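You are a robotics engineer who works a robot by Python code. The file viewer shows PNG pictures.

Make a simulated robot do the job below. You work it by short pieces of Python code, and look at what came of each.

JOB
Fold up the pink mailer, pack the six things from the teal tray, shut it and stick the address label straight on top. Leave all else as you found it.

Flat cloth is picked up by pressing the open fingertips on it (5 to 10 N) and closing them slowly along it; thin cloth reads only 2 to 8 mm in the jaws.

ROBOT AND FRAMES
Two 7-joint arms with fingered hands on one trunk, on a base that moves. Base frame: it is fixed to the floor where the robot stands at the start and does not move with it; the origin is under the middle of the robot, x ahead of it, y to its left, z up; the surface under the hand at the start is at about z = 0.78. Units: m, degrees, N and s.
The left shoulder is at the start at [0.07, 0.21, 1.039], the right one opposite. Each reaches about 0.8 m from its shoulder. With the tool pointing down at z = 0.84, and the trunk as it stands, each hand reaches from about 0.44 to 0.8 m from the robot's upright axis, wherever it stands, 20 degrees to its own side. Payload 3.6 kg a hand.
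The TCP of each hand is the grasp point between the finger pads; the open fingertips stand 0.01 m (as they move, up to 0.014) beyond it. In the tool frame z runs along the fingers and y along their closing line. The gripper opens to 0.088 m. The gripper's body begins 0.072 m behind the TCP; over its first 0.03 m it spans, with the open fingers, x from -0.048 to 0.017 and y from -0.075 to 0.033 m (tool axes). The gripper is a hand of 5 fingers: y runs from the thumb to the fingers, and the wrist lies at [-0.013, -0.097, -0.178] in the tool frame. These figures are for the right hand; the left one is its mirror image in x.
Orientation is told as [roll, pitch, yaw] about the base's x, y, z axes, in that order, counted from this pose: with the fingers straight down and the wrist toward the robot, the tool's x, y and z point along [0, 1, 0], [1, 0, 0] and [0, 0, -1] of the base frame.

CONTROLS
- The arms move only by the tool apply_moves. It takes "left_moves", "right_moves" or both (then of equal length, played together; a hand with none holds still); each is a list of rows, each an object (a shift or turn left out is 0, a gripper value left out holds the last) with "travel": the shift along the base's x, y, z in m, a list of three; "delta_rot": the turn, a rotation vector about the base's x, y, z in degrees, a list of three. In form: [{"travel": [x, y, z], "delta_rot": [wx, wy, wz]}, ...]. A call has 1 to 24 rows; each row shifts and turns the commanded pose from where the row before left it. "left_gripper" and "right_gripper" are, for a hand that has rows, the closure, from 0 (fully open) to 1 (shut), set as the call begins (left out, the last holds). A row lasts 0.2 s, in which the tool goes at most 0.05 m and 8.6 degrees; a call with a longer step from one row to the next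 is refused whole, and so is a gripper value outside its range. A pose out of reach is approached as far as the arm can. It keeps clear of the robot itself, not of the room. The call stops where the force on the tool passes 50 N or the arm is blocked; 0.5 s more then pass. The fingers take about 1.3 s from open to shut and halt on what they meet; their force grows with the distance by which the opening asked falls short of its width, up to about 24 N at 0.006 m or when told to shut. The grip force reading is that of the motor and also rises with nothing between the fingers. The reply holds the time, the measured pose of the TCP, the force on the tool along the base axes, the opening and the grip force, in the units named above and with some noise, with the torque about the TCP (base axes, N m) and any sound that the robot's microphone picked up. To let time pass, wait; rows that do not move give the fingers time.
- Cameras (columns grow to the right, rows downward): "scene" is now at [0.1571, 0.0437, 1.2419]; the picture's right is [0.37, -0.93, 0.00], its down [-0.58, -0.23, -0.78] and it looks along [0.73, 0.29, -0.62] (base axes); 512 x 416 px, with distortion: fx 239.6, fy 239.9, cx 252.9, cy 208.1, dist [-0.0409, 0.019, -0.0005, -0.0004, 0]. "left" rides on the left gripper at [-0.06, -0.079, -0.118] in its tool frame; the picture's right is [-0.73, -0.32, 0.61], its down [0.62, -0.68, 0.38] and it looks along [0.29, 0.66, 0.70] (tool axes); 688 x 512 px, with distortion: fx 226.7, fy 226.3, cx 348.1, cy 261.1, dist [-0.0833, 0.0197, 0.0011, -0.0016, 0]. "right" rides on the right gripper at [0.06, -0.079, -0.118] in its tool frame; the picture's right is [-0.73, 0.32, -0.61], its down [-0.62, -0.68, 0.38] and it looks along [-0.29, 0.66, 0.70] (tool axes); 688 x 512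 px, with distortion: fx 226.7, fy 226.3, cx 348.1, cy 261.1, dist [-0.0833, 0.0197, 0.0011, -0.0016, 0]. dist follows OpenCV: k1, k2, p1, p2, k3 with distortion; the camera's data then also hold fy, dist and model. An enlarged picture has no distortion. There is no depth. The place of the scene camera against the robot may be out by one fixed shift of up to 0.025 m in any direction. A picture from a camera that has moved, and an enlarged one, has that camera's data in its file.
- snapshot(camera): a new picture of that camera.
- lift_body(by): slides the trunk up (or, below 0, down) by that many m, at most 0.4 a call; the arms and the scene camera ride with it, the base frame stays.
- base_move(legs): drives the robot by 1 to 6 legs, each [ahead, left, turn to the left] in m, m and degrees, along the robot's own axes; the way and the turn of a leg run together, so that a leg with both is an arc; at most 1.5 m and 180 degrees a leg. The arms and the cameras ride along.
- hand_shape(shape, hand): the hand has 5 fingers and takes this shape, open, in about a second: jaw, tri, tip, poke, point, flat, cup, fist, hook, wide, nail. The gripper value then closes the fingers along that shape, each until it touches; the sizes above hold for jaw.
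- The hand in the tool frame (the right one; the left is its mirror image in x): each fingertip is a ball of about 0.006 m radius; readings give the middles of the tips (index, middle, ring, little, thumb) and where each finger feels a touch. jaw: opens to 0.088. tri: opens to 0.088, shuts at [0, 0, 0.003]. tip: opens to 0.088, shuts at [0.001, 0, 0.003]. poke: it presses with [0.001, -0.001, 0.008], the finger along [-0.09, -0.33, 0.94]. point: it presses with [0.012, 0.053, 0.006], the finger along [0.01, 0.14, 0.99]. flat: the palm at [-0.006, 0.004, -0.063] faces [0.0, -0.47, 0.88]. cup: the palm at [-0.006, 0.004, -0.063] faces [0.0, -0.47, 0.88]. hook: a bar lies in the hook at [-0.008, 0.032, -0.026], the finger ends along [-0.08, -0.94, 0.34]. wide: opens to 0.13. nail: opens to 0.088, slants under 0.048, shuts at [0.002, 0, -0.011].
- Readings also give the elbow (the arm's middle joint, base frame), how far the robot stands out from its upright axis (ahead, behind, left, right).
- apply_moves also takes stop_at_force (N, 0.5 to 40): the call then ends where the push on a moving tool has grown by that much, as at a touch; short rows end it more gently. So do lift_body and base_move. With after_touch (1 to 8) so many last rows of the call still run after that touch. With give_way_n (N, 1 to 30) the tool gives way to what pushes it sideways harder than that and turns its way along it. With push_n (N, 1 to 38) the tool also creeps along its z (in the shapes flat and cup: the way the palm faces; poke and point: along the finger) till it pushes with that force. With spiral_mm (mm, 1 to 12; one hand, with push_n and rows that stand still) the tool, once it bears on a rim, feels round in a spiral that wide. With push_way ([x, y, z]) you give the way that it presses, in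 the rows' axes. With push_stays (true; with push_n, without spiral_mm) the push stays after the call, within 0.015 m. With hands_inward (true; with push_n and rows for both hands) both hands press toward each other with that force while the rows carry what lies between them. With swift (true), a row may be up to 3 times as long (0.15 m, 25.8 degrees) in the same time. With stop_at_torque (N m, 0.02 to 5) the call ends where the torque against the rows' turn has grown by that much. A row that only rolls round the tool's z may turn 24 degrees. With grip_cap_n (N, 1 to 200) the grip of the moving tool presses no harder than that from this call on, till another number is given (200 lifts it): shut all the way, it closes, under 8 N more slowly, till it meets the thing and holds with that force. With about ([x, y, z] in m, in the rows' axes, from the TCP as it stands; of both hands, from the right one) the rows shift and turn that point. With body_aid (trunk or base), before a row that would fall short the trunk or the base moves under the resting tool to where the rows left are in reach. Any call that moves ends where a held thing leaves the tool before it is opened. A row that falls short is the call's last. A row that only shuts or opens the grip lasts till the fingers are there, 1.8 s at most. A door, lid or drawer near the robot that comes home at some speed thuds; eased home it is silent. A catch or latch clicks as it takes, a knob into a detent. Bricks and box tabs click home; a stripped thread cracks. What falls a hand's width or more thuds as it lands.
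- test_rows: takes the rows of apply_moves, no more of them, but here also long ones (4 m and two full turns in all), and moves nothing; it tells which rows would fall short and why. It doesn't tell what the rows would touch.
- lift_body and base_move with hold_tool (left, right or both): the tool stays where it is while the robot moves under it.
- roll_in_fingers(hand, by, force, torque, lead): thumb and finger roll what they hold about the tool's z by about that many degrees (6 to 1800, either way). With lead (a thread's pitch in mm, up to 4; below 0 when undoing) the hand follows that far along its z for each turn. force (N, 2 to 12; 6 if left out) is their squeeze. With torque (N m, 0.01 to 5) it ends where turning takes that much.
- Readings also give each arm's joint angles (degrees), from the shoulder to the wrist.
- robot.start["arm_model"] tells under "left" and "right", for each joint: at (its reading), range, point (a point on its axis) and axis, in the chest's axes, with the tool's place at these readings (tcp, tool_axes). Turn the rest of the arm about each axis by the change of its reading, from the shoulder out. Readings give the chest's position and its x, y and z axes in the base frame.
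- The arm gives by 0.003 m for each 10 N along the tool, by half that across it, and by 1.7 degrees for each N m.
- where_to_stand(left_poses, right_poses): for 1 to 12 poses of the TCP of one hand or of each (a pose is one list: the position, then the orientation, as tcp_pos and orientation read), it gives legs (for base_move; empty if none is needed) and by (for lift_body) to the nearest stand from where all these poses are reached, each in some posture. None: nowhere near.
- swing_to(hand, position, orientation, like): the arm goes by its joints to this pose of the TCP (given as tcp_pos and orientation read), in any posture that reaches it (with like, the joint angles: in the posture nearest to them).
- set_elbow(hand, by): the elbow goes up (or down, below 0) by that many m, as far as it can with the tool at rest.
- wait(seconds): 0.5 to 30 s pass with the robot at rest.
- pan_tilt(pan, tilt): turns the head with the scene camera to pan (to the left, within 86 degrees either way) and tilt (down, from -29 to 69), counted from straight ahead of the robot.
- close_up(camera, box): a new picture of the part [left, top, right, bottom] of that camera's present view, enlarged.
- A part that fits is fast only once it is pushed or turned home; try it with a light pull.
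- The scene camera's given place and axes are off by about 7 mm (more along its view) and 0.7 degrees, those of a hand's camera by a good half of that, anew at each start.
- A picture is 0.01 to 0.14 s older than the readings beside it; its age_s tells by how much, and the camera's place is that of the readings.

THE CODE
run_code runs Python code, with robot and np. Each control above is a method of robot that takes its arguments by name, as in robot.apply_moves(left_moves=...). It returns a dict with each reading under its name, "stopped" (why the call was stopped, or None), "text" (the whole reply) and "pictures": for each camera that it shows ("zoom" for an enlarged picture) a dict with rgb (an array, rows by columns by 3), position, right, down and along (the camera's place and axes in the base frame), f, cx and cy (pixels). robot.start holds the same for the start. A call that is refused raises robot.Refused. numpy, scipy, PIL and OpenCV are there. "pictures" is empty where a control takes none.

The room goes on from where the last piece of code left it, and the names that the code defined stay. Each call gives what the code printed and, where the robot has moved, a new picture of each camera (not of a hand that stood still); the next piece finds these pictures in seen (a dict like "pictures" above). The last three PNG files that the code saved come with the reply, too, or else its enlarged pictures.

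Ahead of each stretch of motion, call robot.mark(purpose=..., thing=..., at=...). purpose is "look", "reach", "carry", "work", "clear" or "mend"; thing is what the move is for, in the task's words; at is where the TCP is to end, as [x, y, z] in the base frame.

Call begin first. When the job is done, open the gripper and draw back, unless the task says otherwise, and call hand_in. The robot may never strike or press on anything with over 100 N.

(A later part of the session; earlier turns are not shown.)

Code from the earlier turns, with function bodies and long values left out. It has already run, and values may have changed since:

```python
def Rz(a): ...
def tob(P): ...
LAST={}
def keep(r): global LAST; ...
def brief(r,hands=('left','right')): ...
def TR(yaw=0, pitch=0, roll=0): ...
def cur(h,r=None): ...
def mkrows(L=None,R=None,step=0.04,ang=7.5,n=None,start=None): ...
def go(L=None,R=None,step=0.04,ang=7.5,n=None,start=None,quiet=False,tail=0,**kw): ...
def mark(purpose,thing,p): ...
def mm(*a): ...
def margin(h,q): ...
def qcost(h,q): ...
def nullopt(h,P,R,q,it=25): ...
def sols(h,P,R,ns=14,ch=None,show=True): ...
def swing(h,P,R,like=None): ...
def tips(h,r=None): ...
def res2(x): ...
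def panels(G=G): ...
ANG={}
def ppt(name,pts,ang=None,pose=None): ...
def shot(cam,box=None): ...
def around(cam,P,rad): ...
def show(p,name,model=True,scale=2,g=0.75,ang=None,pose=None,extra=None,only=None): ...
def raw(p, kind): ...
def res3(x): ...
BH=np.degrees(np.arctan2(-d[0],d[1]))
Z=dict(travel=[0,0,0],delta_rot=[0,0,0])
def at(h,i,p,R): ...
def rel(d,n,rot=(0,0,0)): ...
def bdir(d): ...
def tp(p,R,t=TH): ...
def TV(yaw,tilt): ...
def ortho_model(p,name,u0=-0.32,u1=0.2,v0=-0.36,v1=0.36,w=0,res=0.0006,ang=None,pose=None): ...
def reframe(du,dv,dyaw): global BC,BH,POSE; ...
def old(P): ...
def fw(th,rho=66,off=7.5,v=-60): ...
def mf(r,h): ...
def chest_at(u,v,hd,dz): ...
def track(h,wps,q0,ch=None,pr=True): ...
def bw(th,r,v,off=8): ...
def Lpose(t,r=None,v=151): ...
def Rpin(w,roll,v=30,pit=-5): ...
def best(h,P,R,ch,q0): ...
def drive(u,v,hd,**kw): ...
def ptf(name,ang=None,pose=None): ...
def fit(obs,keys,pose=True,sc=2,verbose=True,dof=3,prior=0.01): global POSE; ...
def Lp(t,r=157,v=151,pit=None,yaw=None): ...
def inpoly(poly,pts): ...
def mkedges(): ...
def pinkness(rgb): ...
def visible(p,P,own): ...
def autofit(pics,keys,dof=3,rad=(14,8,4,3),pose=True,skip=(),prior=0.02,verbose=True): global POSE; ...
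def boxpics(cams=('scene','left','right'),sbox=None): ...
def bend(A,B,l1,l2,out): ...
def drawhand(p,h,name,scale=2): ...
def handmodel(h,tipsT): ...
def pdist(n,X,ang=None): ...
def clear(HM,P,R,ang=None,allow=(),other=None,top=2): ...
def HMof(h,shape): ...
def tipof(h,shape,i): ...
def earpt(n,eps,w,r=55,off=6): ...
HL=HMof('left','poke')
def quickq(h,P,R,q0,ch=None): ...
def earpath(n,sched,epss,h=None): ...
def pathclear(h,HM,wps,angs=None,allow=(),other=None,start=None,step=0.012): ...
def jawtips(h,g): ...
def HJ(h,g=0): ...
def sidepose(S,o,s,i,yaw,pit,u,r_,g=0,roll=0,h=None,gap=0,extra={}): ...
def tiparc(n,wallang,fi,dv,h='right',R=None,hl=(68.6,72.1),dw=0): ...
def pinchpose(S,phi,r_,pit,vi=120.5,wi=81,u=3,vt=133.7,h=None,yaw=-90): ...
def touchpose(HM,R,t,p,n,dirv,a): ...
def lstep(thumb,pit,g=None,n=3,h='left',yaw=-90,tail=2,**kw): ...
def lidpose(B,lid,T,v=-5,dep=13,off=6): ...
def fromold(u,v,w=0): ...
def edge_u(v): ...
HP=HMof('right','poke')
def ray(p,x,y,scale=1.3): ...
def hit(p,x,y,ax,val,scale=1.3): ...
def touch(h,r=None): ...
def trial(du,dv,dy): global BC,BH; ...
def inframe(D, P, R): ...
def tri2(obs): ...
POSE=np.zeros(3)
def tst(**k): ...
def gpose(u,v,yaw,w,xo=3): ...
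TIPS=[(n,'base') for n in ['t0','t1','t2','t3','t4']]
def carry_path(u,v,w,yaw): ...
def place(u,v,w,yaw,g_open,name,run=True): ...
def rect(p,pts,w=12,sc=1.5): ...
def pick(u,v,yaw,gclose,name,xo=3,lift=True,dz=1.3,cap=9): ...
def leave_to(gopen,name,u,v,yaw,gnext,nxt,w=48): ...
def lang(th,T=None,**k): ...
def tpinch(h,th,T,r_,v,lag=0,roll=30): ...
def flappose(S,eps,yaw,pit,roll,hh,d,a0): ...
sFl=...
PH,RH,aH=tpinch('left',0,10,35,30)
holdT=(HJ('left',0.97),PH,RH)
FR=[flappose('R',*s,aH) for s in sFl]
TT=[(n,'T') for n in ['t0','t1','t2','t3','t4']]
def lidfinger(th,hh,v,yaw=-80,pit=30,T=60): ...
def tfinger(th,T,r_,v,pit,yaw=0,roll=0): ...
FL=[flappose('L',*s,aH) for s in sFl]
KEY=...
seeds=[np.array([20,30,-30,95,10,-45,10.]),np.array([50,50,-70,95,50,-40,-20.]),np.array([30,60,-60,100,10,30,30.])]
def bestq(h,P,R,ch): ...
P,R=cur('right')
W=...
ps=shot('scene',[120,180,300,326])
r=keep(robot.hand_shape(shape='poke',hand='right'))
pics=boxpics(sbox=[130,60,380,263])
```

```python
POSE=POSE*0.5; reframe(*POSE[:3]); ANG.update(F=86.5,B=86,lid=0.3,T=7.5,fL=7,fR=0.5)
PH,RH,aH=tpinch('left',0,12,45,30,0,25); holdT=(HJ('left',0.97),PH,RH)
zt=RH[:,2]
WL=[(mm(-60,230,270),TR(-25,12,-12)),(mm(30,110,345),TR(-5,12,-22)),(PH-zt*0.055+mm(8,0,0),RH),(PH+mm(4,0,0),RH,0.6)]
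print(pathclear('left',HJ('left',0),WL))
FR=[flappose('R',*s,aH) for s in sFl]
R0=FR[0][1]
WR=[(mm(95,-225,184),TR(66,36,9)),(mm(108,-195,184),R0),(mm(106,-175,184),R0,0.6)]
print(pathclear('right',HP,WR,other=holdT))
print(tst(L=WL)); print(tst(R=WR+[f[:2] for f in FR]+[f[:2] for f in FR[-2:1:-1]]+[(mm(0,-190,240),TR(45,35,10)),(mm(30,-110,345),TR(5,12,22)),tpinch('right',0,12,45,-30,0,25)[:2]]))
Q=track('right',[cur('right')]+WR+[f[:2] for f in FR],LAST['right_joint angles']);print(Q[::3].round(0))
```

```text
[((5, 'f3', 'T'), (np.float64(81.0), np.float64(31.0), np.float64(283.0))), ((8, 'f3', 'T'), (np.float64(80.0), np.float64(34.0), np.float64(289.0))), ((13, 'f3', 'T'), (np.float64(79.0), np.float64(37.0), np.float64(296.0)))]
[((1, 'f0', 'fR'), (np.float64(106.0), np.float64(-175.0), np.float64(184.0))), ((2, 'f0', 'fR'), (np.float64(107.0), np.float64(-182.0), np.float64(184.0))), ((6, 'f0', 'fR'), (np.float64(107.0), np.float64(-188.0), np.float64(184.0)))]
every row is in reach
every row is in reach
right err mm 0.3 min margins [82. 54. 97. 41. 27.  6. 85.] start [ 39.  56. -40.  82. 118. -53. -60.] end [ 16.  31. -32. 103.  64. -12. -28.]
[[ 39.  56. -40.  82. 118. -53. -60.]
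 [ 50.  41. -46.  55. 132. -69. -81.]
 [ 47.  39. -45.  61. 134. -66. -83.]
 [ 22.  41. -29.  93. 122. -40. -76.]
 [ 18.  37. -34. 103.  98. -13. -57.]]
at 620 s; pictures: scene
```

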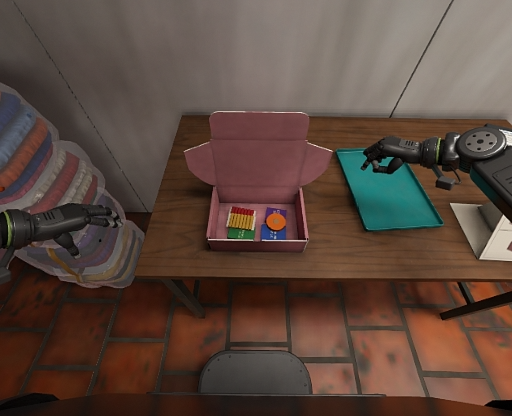

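```python
mark('reach','tuck flap (to steady the lid) and right lid flap',PH)
r=go(L=WL,R=WR[:1],step=0.04,left_gripper=0.35)
r=go(L=[(PH,RH)],n=2,tail=2,left_gripper=1.0,grip_cap_n=200); print(touch('left'))
ANG.update(lid=4,T=12)
pics=boxpics(sbox=[130,60,380,263])
autofit(pics,['F','B','lid','T','fL','fR'],3,prior=0.05,skip=('sL','iL','sR','iR','eFL','eFR','eBL','eBR'))
show(pics[0],'b.png'); show(pics[2],'c.png',scale=1.5)
```

```text
t 623.6 stopped: None base [-0.1393, 0.4616, 16.7]
  left uvw [ 79.9  29.8 281.2] ori [-24.8, -11.9, 16.6] F [-0.7 -0.7  0.2] open 0.0585 grip 0.0 q [60.4, 33.8, -58.6, 109.3, 35.5, -67.6, 71.8]
  right uvw [  94.7 -225.7  182.4] ori [8.8, -35.8, 83.0] F [-0.2  0.3  0. ] open 0.0 grip 0.1 q [45.3, 39.1, -34.0, 57.9, 122.4, -72.4, -77.3]
    left joints allow a turn about the tool's z of : [130.0, -130.0]
    right joints allow a turn about the tool's z of : [50.0, -10.0]
t 625.1 stopped: None base [-0.1393, 0.4616, 16.7]
  left uvw [ 78.   32.9 282.8] ori [-24.9, -11.9, 16.7] F [-0.2 -0.6  0.7] open 0.0206 grip 0.1 q [60.4, 34.3, -58.4, 110.1, 35.7, -68.0, 72.0]
    left_mean force : [0.09, 0.21, 0.21]
    left_touch : [[-0.0049, 0.0097, 0.0028], None, None, None, None]
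    right_mean force : [-0.05, 0.21, 0.18]
    left joints allow a turn about the tool's z of : [130.0, -130.0]
[[87.5, 27.3, 284.3], None, None, None, None]
pose [ 2.3 -1.7  0.1] {'F': (86.4, 72), 'B': (86.9, 3), 'lid': (5.4, 12), 'T': (1.6, 118), 'fL': (4.7, 92), 'fR': (-1.3, 100)} med px 0.84 n 455
at 626 s; pictures: scene, right, left, b.png, c.png
```

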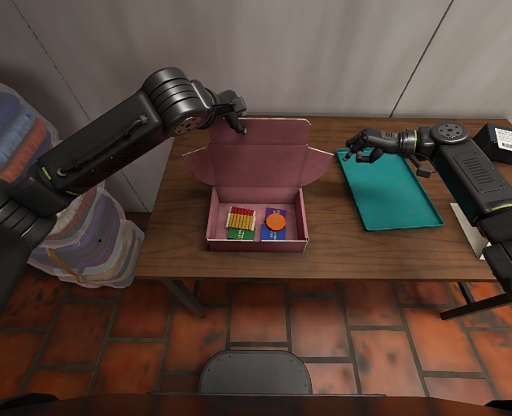

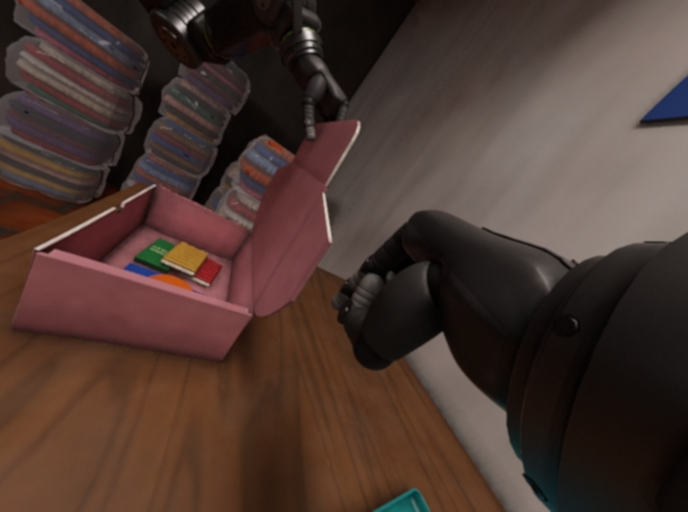

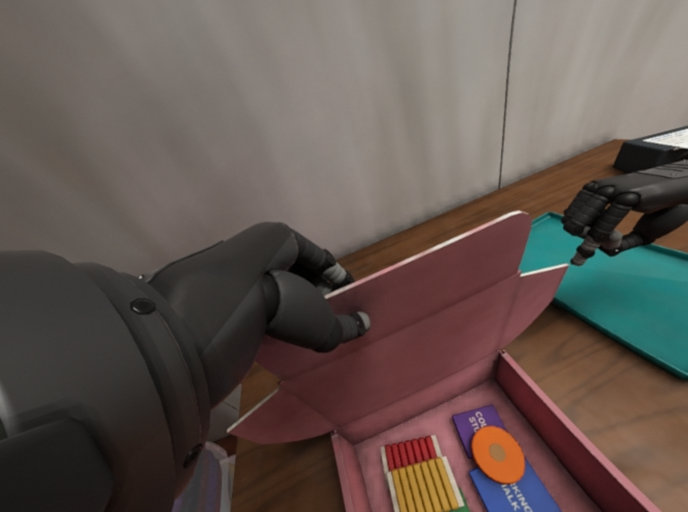

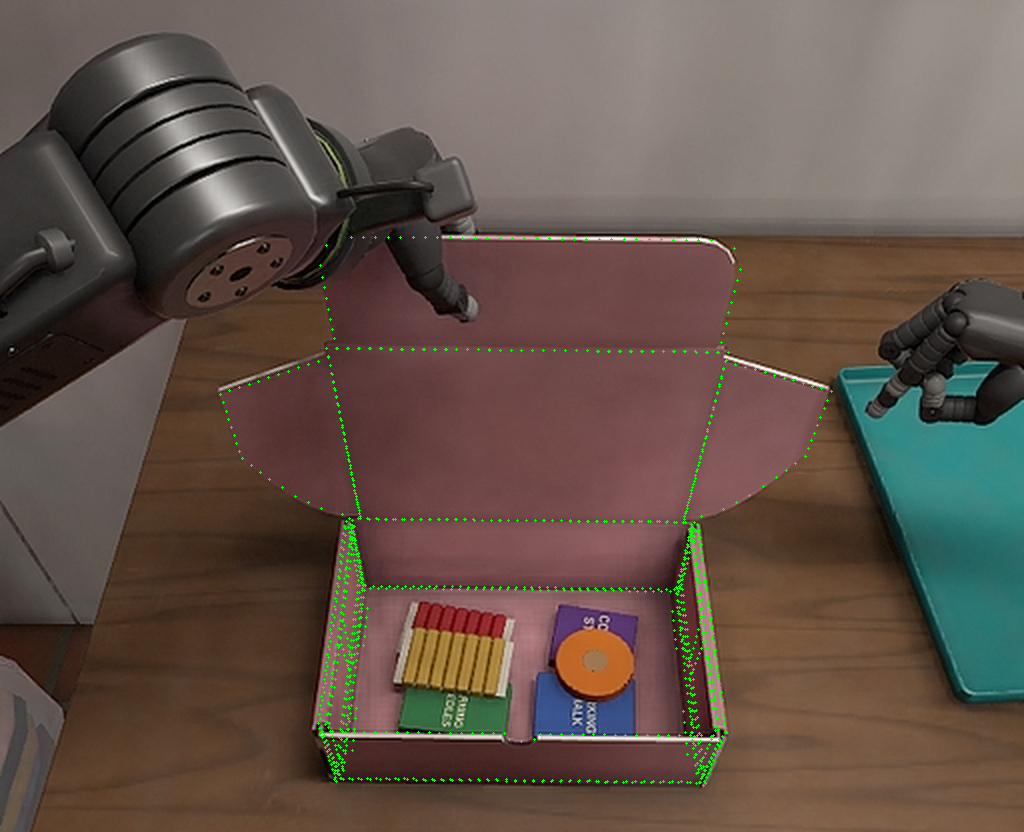

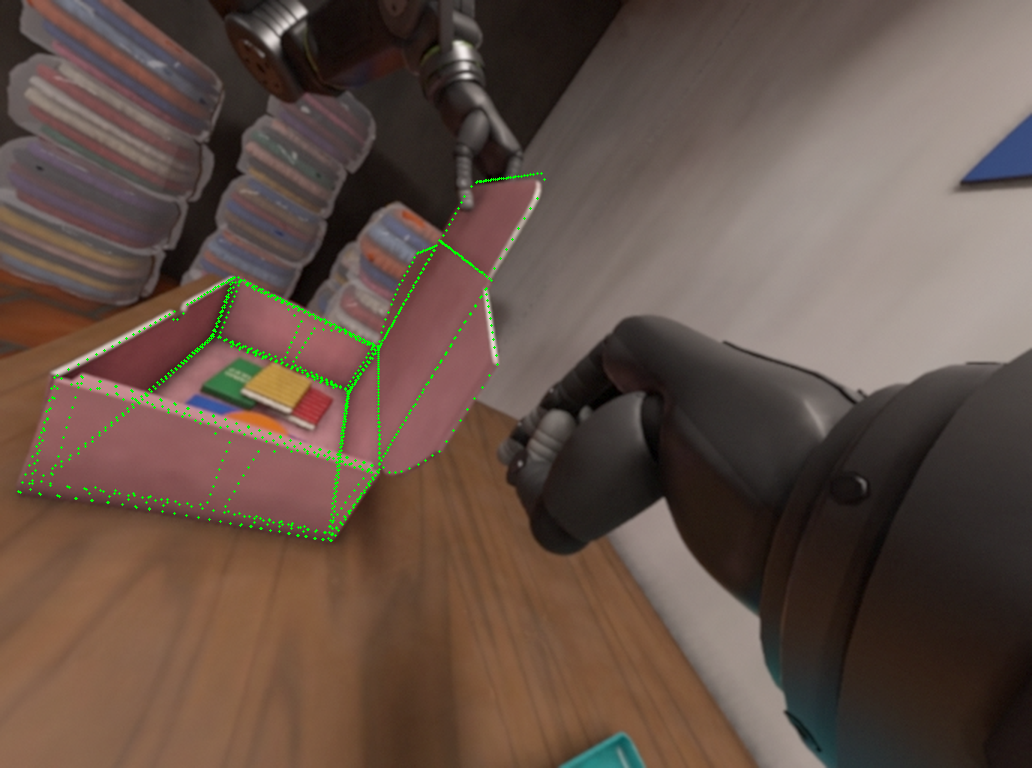

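```python
rows,n=mkrows(R=[(mm(104,-197,184),R0),(mm(102,-176,184),R0,0.6)],step=0.02)
r=keep(robot.apply_moves(right_moves=rows['right_moves']+[Z]*2,left_moves=[Z]*(n+2),left_gripper=1.0)); brief(r); print(touch('left'))
pics=boxpics(sbox=[130,60,380,263])
autofit(pics,['F','B','lid','T','fL','fR'],3,prior=0.05,skip=('sL','iL','sR','iR','eFL','eFR','eBL','eBR'))
show(pics[0],'b.png'); show(pics[2],'c.png',scale=1.5)
```

```text
t 628.4 stopped: None base [-0.1393, 0.4616, 16.7]
  left uvw [ 77.7  32.7 283.7] ori [-24.9, -11.9, 16.6] F [-0.3 -1.3  0. ] open 0.0023 grip 24.1 q [60.3, 34.4, -58.3, 110.4, 35.7, -68.1, 72.0]
  right uvw [ 101.1 -175.9  187.1] ori [10.4, -40.0, 86.4] F [ 0.1 -0.3  0.4] open 0.0 grip 0.1 q [48.8, 33.7, -38.7, 53.5, 127.0, -72.9, -80.5]
    left_mean force : [-0.1, 0.27, 0.01]
    left_touch : [[-0.0034, 0.0048, 0.0014], [0.0102, -0.0004, 0.0016], [0.0219, -0.003, -0.0013], None, [-0.0011, 0.0004, 0.0008]]
    right_mean force : [-0.11, -0.29, 0.02]
    left joints allow a turn about the tool's z of : [130.0, -130.0]
    right joints allow a turn about the tool's z of : [50.0, -10.0]
[[82.3, 29.0, 284.8], [78.5, 41.3, 278.0], [76.5, 53.1, 275.2], None, [78.1, 31.4, 283.5]]
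pose [-13.  -19.6  11.7] {'F': (86.0, 66), 'B': (87.7, 2), 'lid': (-3.4, 10), 'T': (3.8, 140), 'fL': (7.1, 96), 'fR': (-2.9, 89)} med px 0.66 n 433
at 628 s; pictures: scene, right, left, b.png, c.png
```

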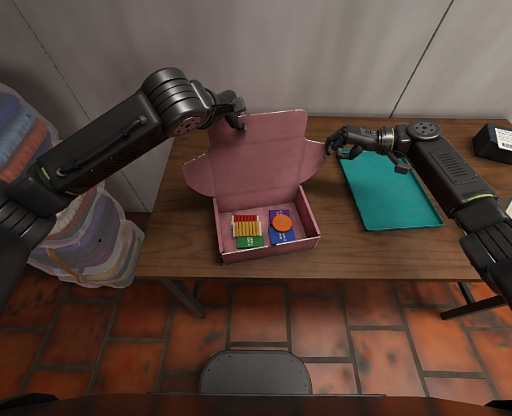

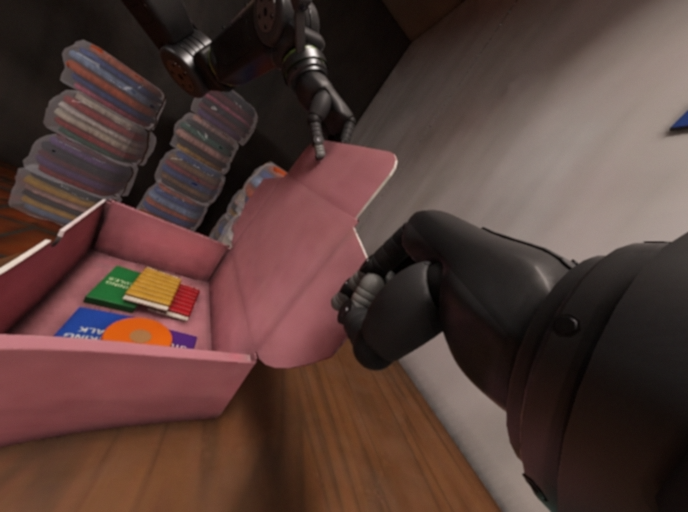

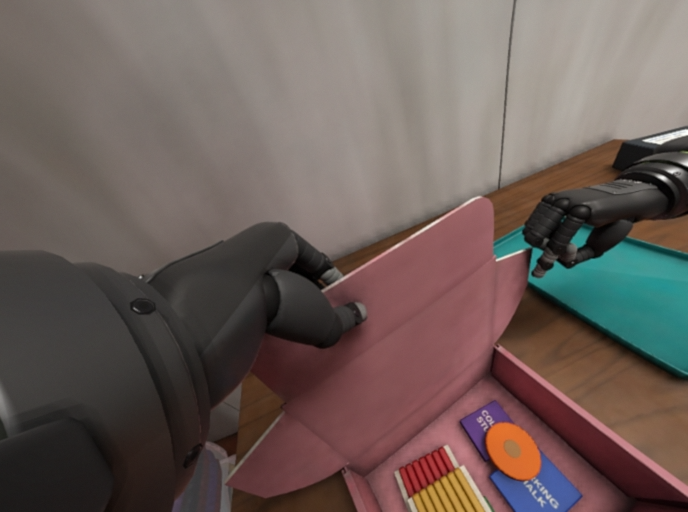

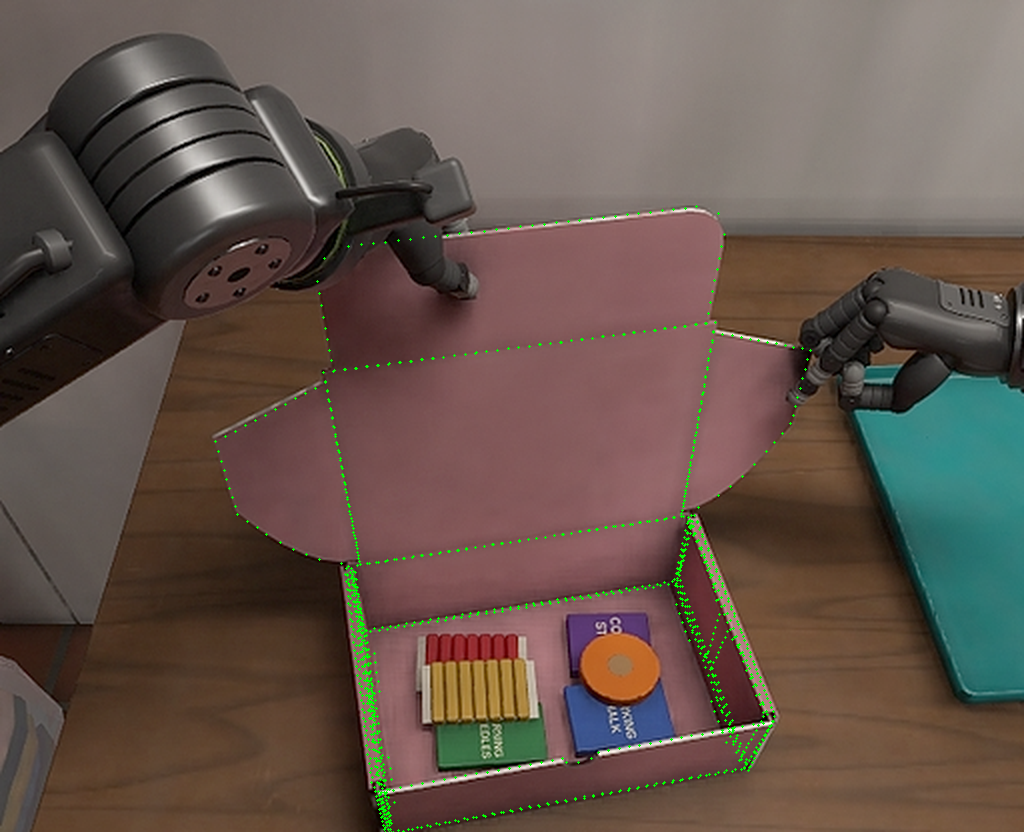

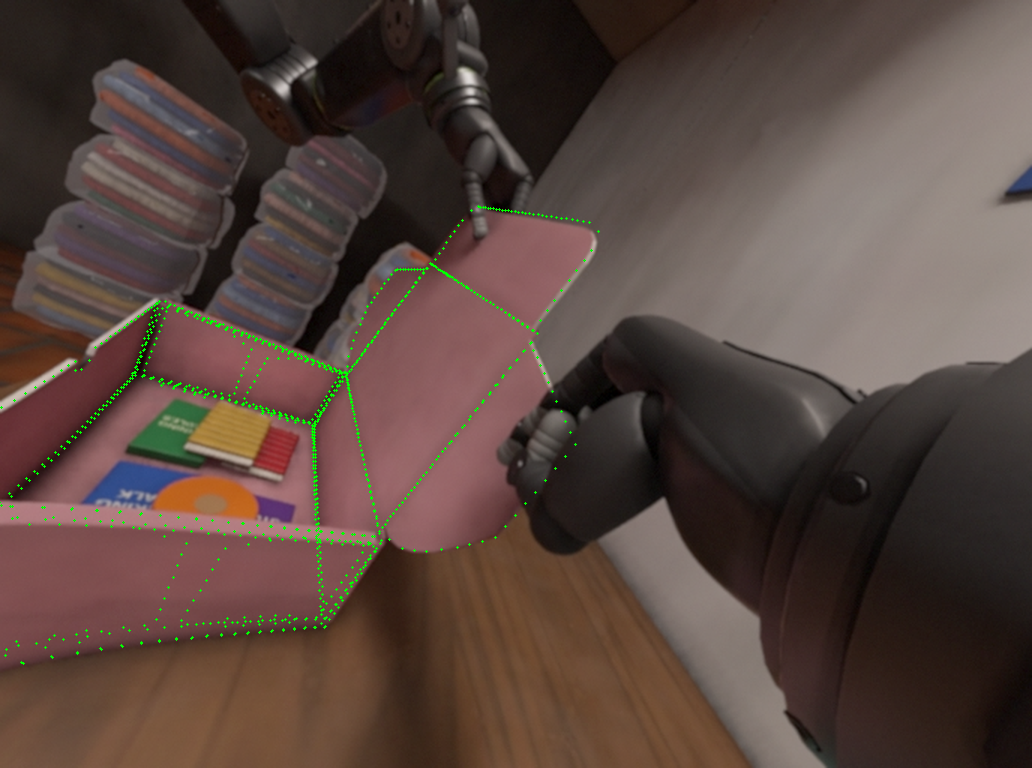

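```python
mark('mend','pink mailer: turn it square again',cur('left')[0])
r=go(R=[(mm(101,-212,185),R0)],step=0.02,quiet=True)
r=keep(robot.apply_moves(left_moves=rel((0,0,-1),4,(0,0,-12))+[Z])); brief(r,['left']); print(touch('left'))
POSE=np.array([0,0,0.]);ANG.update(lid=3,T=6)
pics=boxpics(sbox=[130,60,380,263])
autofit(pics,['F','B','lid','T','fL','fR'],3,prior=0.05,skip=('sL','iL','sR','iR','eFL','eFR','eBL','eBR'))
show(pics[0],'b.png'); show(pics[2],'c.png',scale=1.5)
```

```text
t 630.7 stopped: None base [-0.1393, 0.4616, 16.7]
  left uvw [ 77.7  32.  284.3] ori [-24.9, -12.1, 4.9] F [-0.3 -0.3 -0.4] open 0.0021 grip 24.4 q [61.2, 36.8, -58.0, 106.6, 48.3, -58.7, 57.0]
    left_touch : [[-0.0086, 0.0055, 0.0018], [0.0082, -0.0006, 0.0021], [0.0208, -0.005, -0.0019], None, [-0.0013, -0.0013, 0.001]]
    left joints allow a turn about the tool's z of : [110.0, -130.0]
[[80.8, 22.6, 287.4], [79.5, 38.3, 278.9], [78.4, 51.9, 276.3], None, [76.2, 30.6, 283.6]]
pose [-13.   -8.2   3.2] {'F': (85.6, 70), 'B': (87.1, 3), 'lid': (0.1, 9), 'T': (5.0, 131), 'fL': (3.4, 89), 'fR': (-1.3, 100)} med px 0.58 n 442
at 631 s; pictures: scene, right, left, b.png, c.png
```

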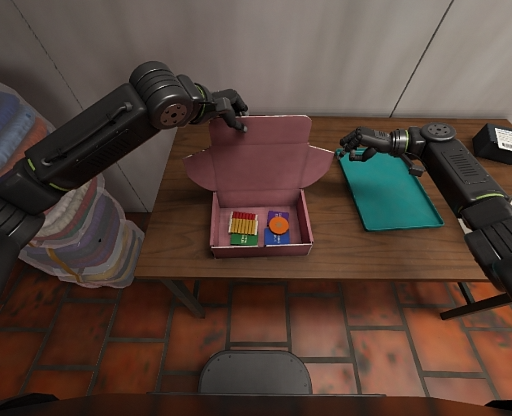

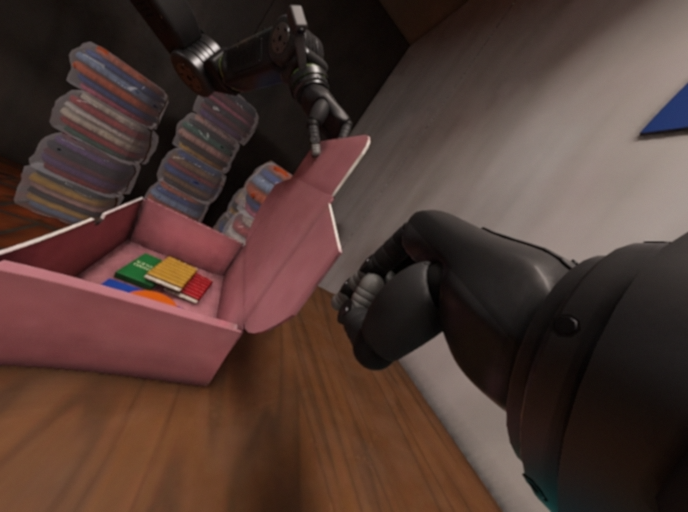

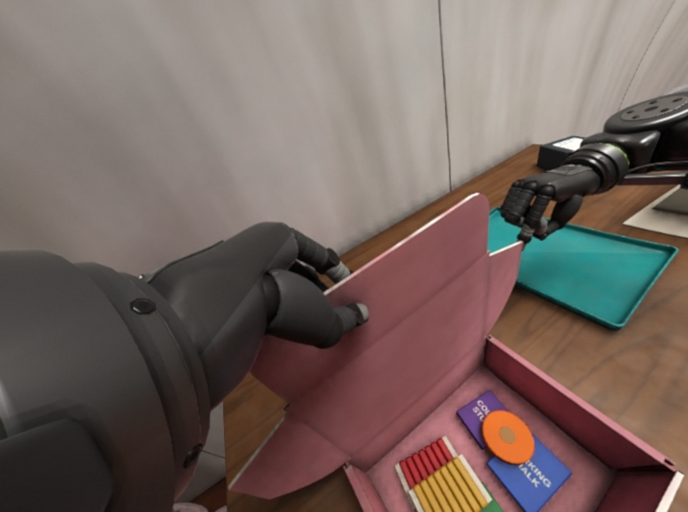

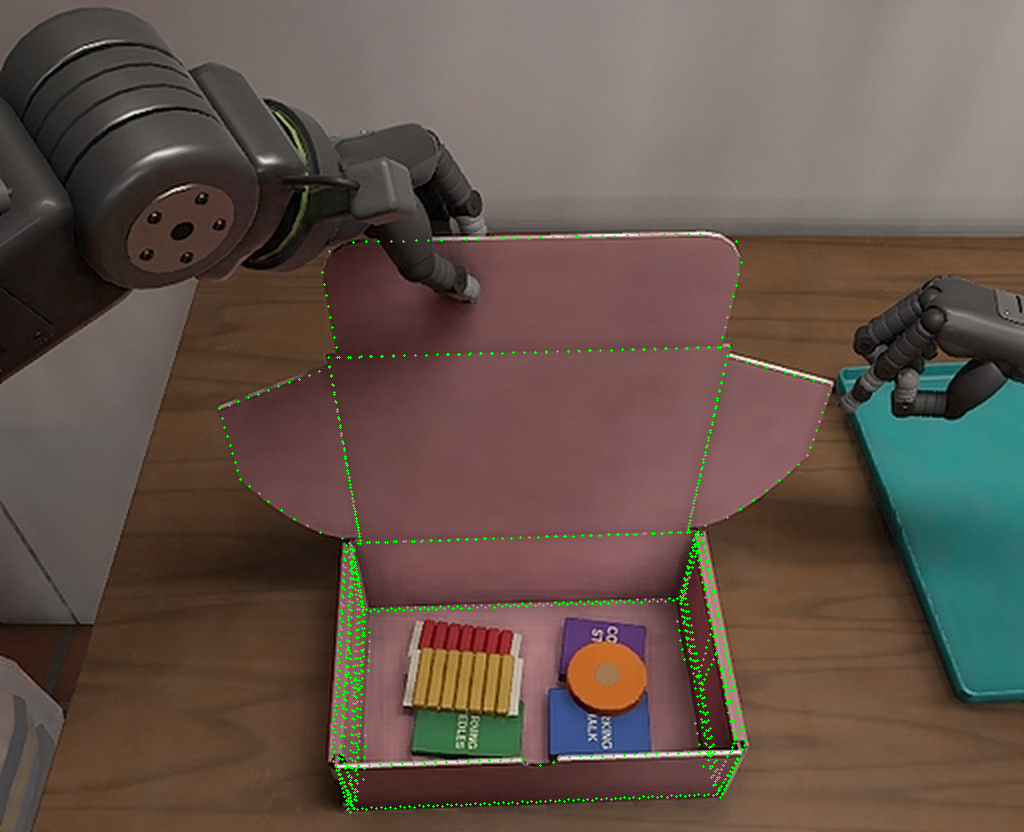

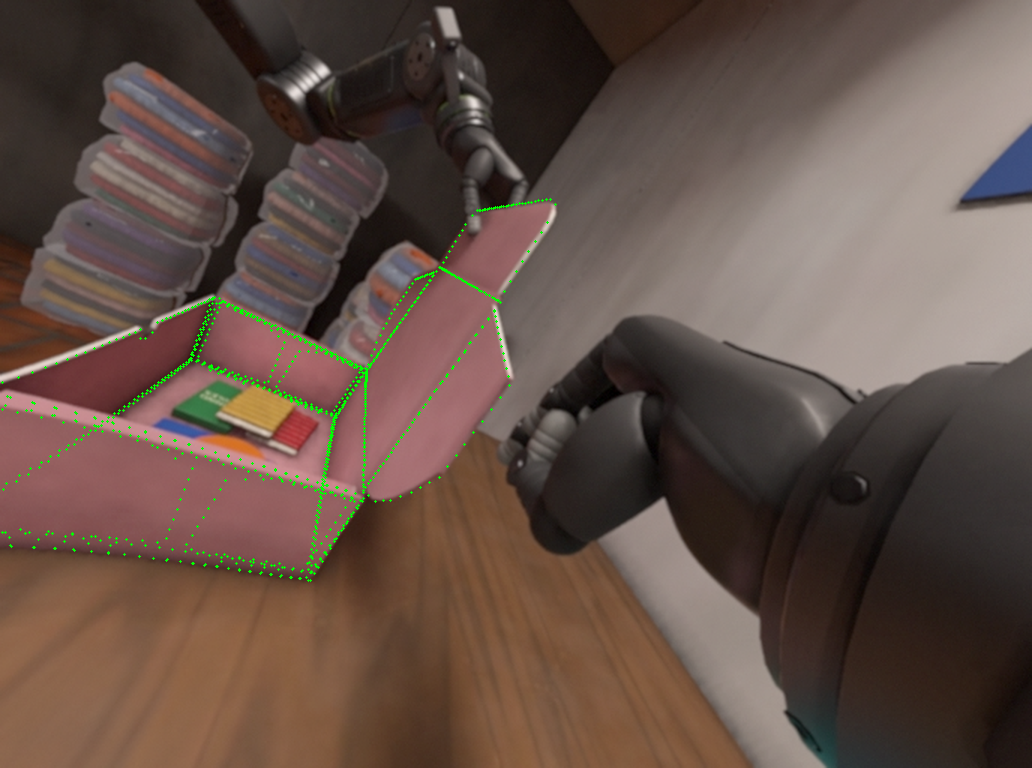

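```python
reframe(*POSE[:3]); ANG.update(fL=6,fR=0)
aH=dict(ANG); holdT=(handmodel('left',LAST['left_fingertips']),)+cur('left')
sFl=[(0,66,38,10,105,55),(25,66,40,8,105,54),(50,66,43,4,105,53),(75,64,46,0,105,52),(100,60,48,0,105,52),(125,52,50,0,105,52),(145,45,52,0,105,52),(162,40,52,0,105,52)]
FR=[flappose('R',*s,aH) for s in sFl]; P0,R0=FR[0][:2]; print(P0*1000,cur('right')[0]*1000)
WR=[(P0+mm(12,-25,0),R0),(P0+mm(8,-2,0),R0,0.7)]
print(pathclear('right',HP,WR,other=holdT)[:1],tst(R=WR+[f[:2] for f in FR]))
mark('work','right lid flap: crease it',FR[-1][0])
rows,n=mkrows(R=WR,step=0.02)
r=keep(robot.apply_moves(right_moves=rows['right_moves'],left_moves=rel((0,0,-1.5),n)))
r=go(R=[f[:2] for f in FR[:5]],step=0.014,ang=6); brief(r,['left']); print(touch('right'))
ANG.update(fR=95)
pics=boxpics(sbox=[130,60,380,263])
autofit(pics,['B','lid','T','fL','fR'],3,prior=0.05,skip=('sL','iL','sR','iR','eFL','eFR','eBL','eBR'))
show(pics[0],'b.png'); show(pics[1],'c.png',scale=1.5)
```

```text
[ 102.4489906  -172.9834531   182.96279972] [ 101.26574572 -206.89746714  182.0607356 ]
[((8, 'f0', 'fR'), (np.float64(110.0), np.float64(-175.0), np.float64(183.0)))] every row is in reach
t 634.5 stopped: None base [-0.1393, 0.4616, 16.7]
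  right uvw [  39.9 -116.7  186.3] ori [-0.3, -48.1, 80.4] F [ 1.6 -5.8  0.8] open 0.0 grip 0.0 q [22.3, 42.8, -30.9, 94.6, 125.4, -38.7, -78.9]
    left_touch : [[-0.0042, 0.0002, 0.0004], [0.0095, -0.0012, 0.0027], [0.022, 0.0001, -0.0011], [0.0422, 0.0119, -0.0429], [0.0028, -0.0021, 0.0035]]
    right_touch : [[0.0109, 0.0138, -0.0332], None, None, None, [0.0121, -0.0231, -0.0539]]
    right joints allow a turn about the tool's z of : [30.0, -140.0]
t 634.5 stopped: None base [-0.1393, 0.4616, 16.7]
  left uvw [ 91.6  37.6 281.9] ori [-25.0, -11.9, 4.3] F [-0.9  2.8  1.9] open 0.0023 grip 23.7 q [61.0, 37.0, -58.0, 106.3, 49.2, -58.1, 56.0]
    left_touch : [[-0.0042, 0.0002, 0.0004], [0.0095, -0.0012, 0.0027], [0.022, 0.0001, -0.0011], [0.0422, 0.0119, -0.0429], [0.0028, -0.0021, 0.0035]]
    right_touch : [[0.0109, 0.0138, -0.0332], None, None, None, [0.0121, -0.0231, -0.0539]]
    right joints allow a turn about the tool's z of : [30.0, -140.0]
[[22.7, -124.7, 218.7], None, None, None, [1.7, -158.8, 205.0]]
pose [-9.4 11.1 -5.1] {'B': (81.7, 0), 'lid': (0.3, 8), 'T': (19.4, 51), 'fL': (-6.3, 91), 'fR': (100.5, 13)} med px 1.06 n 187
at 634 s; pictures: scene, right, b.png, c.png
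```

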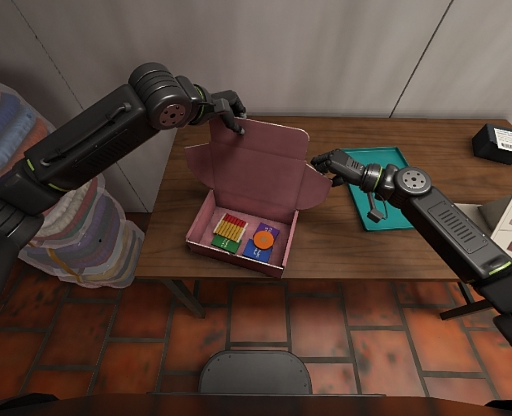

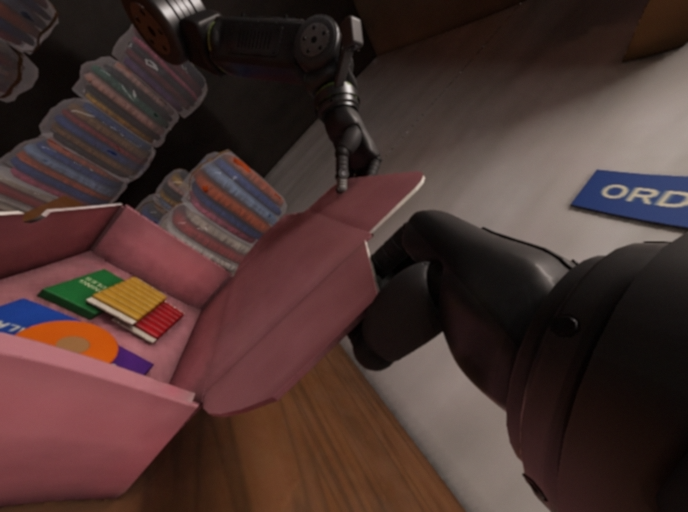

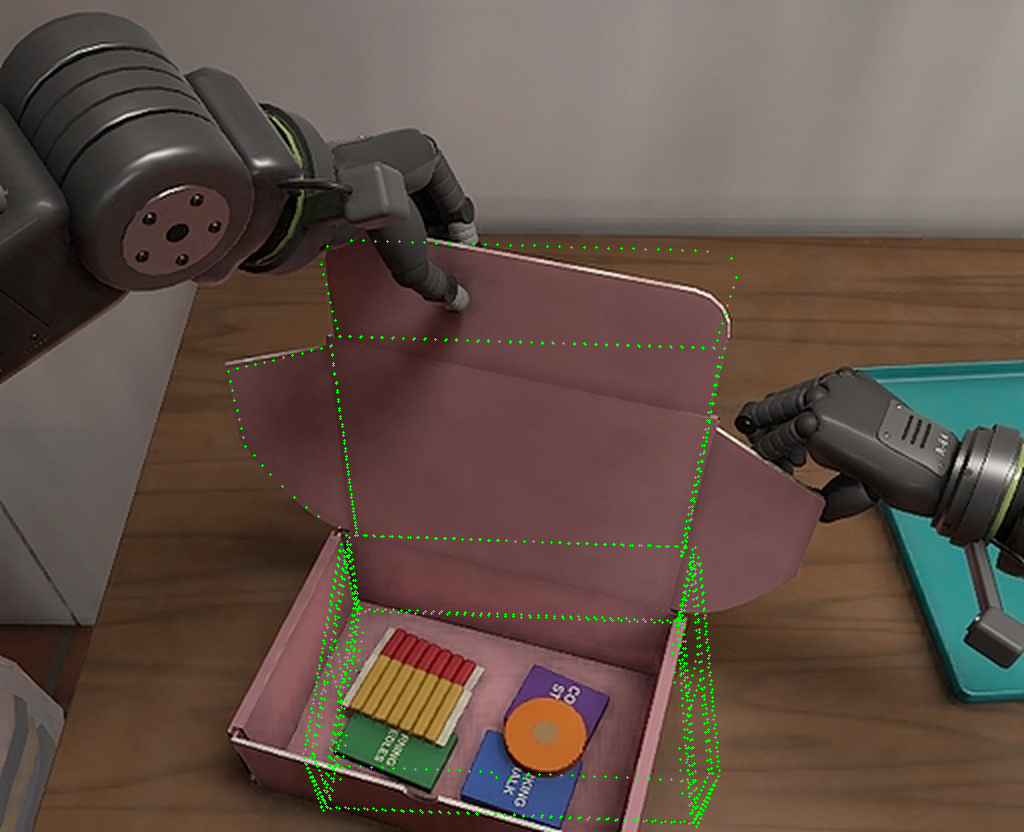

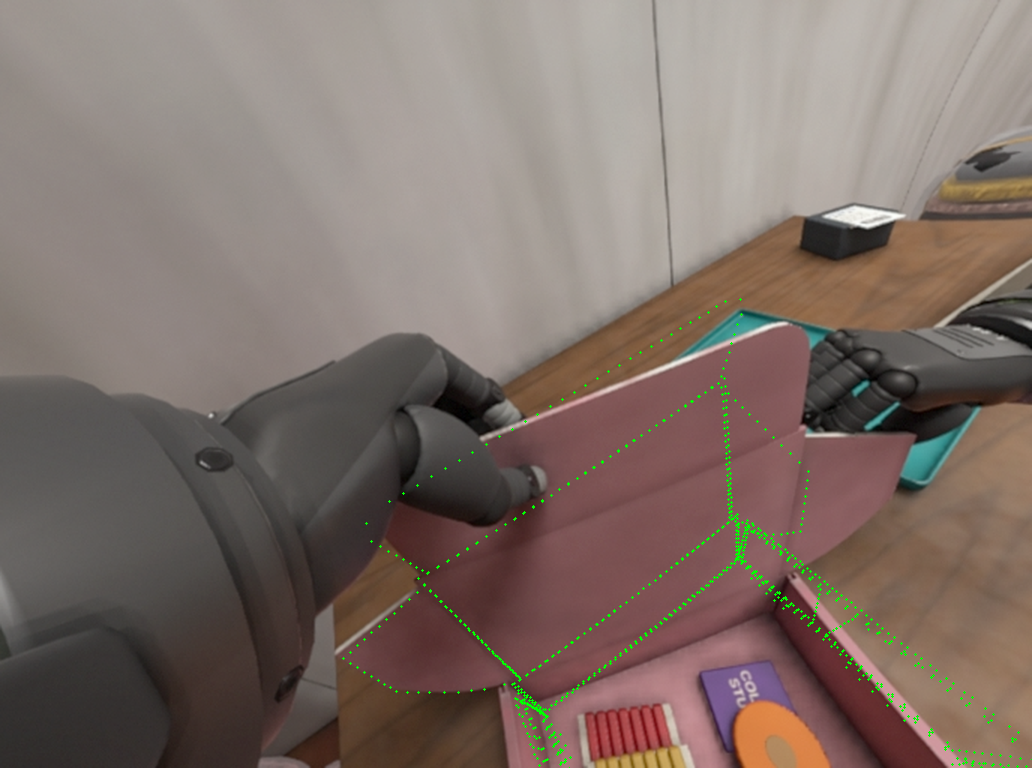

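```python
SK=('sL','iL','sR','iR','eFL','eFR','eBL','eBR')
mark('mend','right lid flap: back off',mm(105,-230,185))
r=go(R=[(mm(65,-150,185),TR(64,45)),(mm(100,-195,185),TR(62,38,8)),(mm(100,-250,185),TR(55,30,20))],step=0.022,ang=6); brief(r,['left']); print(touch('left'))
pics=boxpics(sbox=[130,80,380,283])
show(pics[0],'b.png',model=False)
```

```text
t 636.7 stopped: None base [-0.1393, 0.4616, 16.7]
  right uvw [  98.1 -249.6  183.2] ori [19.9, -30.0, 74.7] F [ 0.5 -0.2 -0.8] open 0.0 grip 0.0 q [52.8, 38.9, -40.5, 47.2, 123.5, -77.6, -70.6]
    left_touch : [[-0.0057, 0.0016, 0.0004], [0.0089, 0.0006, 0.0023], [0.0219, -0.0009, -0.0016], [0.0347, 0.0013, -0.0122], [0.0015, -0.0034, 0.0015]]
    right joints allow a turn about the tool's z of : [170.0, 0.0]
t 636.7 stopped: None base [-0.1393, 0.4616, 16.7]
  left uvw [ 92.4  37.  282. ] ori [-25.1, -12.2, 4.6] F [-0.2  0.9  1.4] open 0.0019 grip 23.8 q [60.9, 37.0, -58.0, 106.5, 48.7, -58.1, 56.5]
    left_touch : [[-0.0057, 0.0016, 0.0004], [0.0089, 0.0006, 0.0023], [0.0219, -0.0009, -0.0016], [0.0347, 0.0013, -0.0122], [0.0015, -0.0034, 0.0015]]
    right joints allow a turn about the tool's z of : [170.0, 0.0]
[[92.1, 31.6, 284.3], [96.1, 43.4, 276.4], [98.6, 56.6, 274.1], [104.1, 71.8, 278.6], [89.8, 38.5, 279.3]]
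at 637 s; pictures: scene, right, b.png
```

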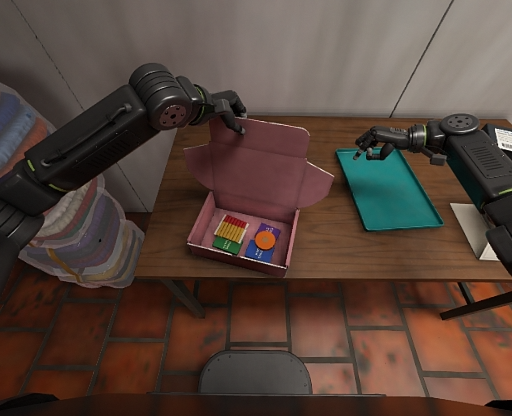

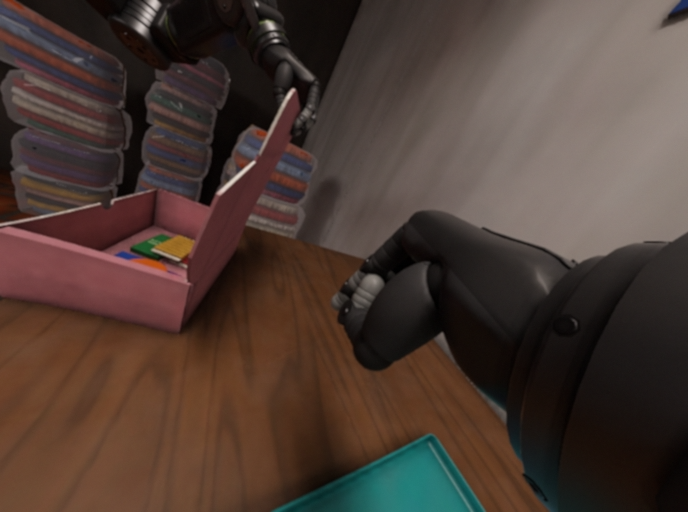

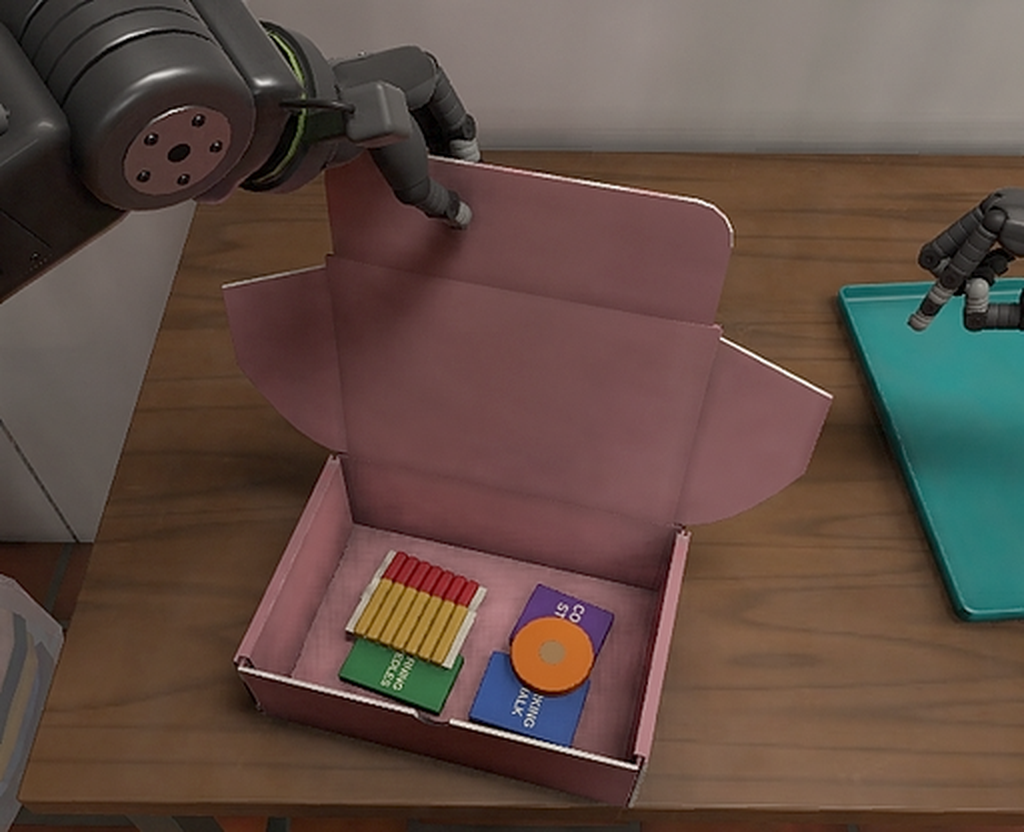

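```python
A_=hit(pics[0],258,708,2,-2.7,2);B_=hit(pics[0],630,804,2,-2.7,2);print(A_,B_,np.linalg.norm(A_-B_))
yaw=np.degrees(np.arctan2(-(A_-B_)[0],(A_-B_)[1]));c=(A_+B_)/2+Rz(yaw)@np.array([82.7,0,0]);print(c,yaw)
POSE=np.array([c[0],c[1],yaw]);ANG.update(B=87,lid=0,T=5,fL=6,fR=6,F=86)
autofit(pics,['F','B','lid','T','fL','fR'],3,prior=0.05,skip=SK)
show(pics[0],'b.png'); show(pics[2],'c.png',scale=1.5)
print(BH,edge_u(0),tob(np.array([-0.1393,0.4616,0.78]))*1000)
```

```text
[-63.6 187.8  -2.7] [-140.2  -56.5   -2.7] 256.0274399356444
[-22.98810679  40.90726148  -2.7       ] -17.408759857972925
pose [-26.5  39.3 -16.7] {'F': (84.6, 53), 'B': (87.0, 4), 'lid': (-4.9, 9), 'T': (3.0, 121), 'fL': (0.7, 67), 'fR': (1.9, 84)} med px 0.75 n 367
19.992186572008283 -138.79884496469862 [-480.6673537    34.50807919   -2.7392644 ]
at 637 s; pictures: b.png, c.png
```

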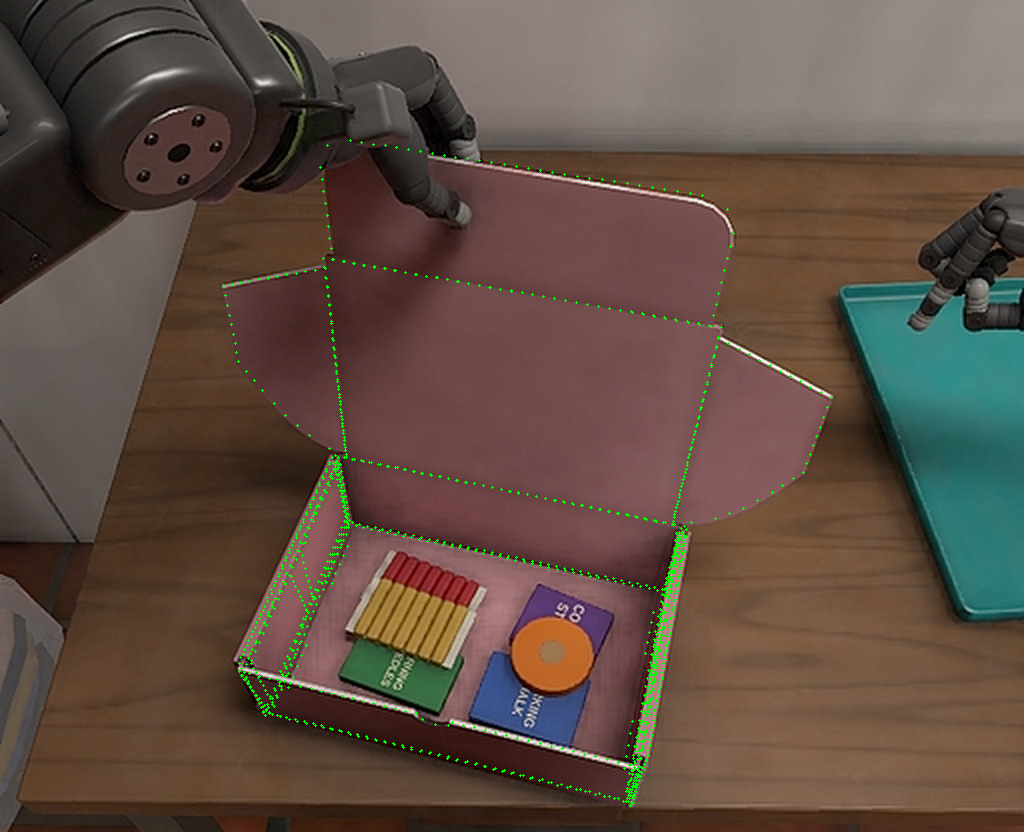

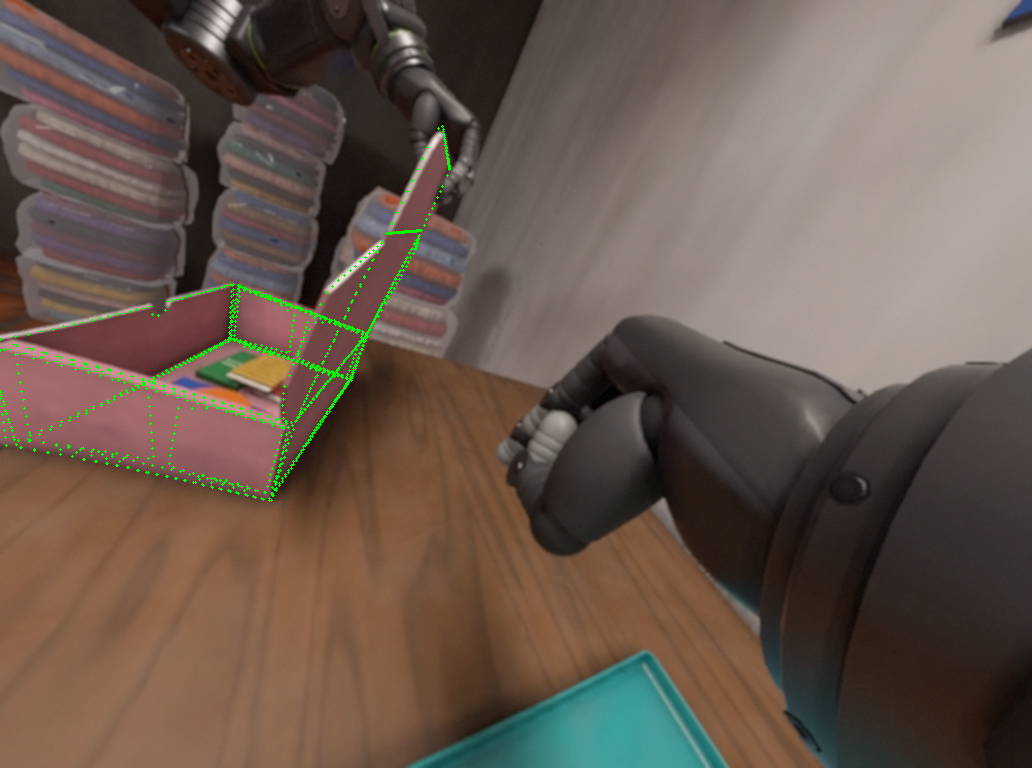

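```python
mark('mend','pink mailer: turn it square again',cur('left')[0])
r=keep(robot.apply_moves(left_moves=rel((0,-6,1.5),4,(0,0,10))+[Z])); brief(r,['left']); print(touch('left'))
pics=boxpics(sbox=[130,80,380,283])
POSE=np.array([-24,12,-5.]);ANG.update(B=87,lid=-3,T=4,fL=4,fR=3,F=85)
autofit(pics,['F','B','lid','T','fL','fR'],3,rad=(30,14,8,4,3),prior=0.05,skip=SK)
show(pics[0],'b.png'); show(pics[2],'c.png',scale=1.5)
```

```text
t 637.9 stopped: None base [-0.1393, 0.4616, 16.7]
  left uvw [ 92.7  28.7 282.7] ori [-25.2, -12.3, 14.7] F [-1.1  0.4 -0.2] open 0.0021 grip 24.4 q [60.6, 34.2, -59.1, 109.4, 36.7, -65.8, 70.7]
    left_touch : [[-0.005, 0.0035, 0.0008], [0.0093, -0.0002, 0.0018], [0.0208, -0.0015, -0.0014], [0.0332, 0.0003, -0.0133], [0.0007, -0.0021, 0.0024]]
    left joints allow a turn about the tool's z of : [130.0, -130.0]
[[95.4, 23.6, 284.8], [94.4, 36.3, 277.2], [94.6, 48.0, 274.9], [96.7, 64.2, 280.7], [91.2, 28.5, 279.8]]
pose [-18.1   2.   -3. ] {'F': (86.7, 69), 'B': (87.1, 2), 'lid': (-4.3, 12), 'T': (4.5, 115), 'fL': (4.4, 95), 'fR': (0.8, 99)} med px 0.64 n 447
at 638 s; pictures: scene, left, b.png, c.png
```

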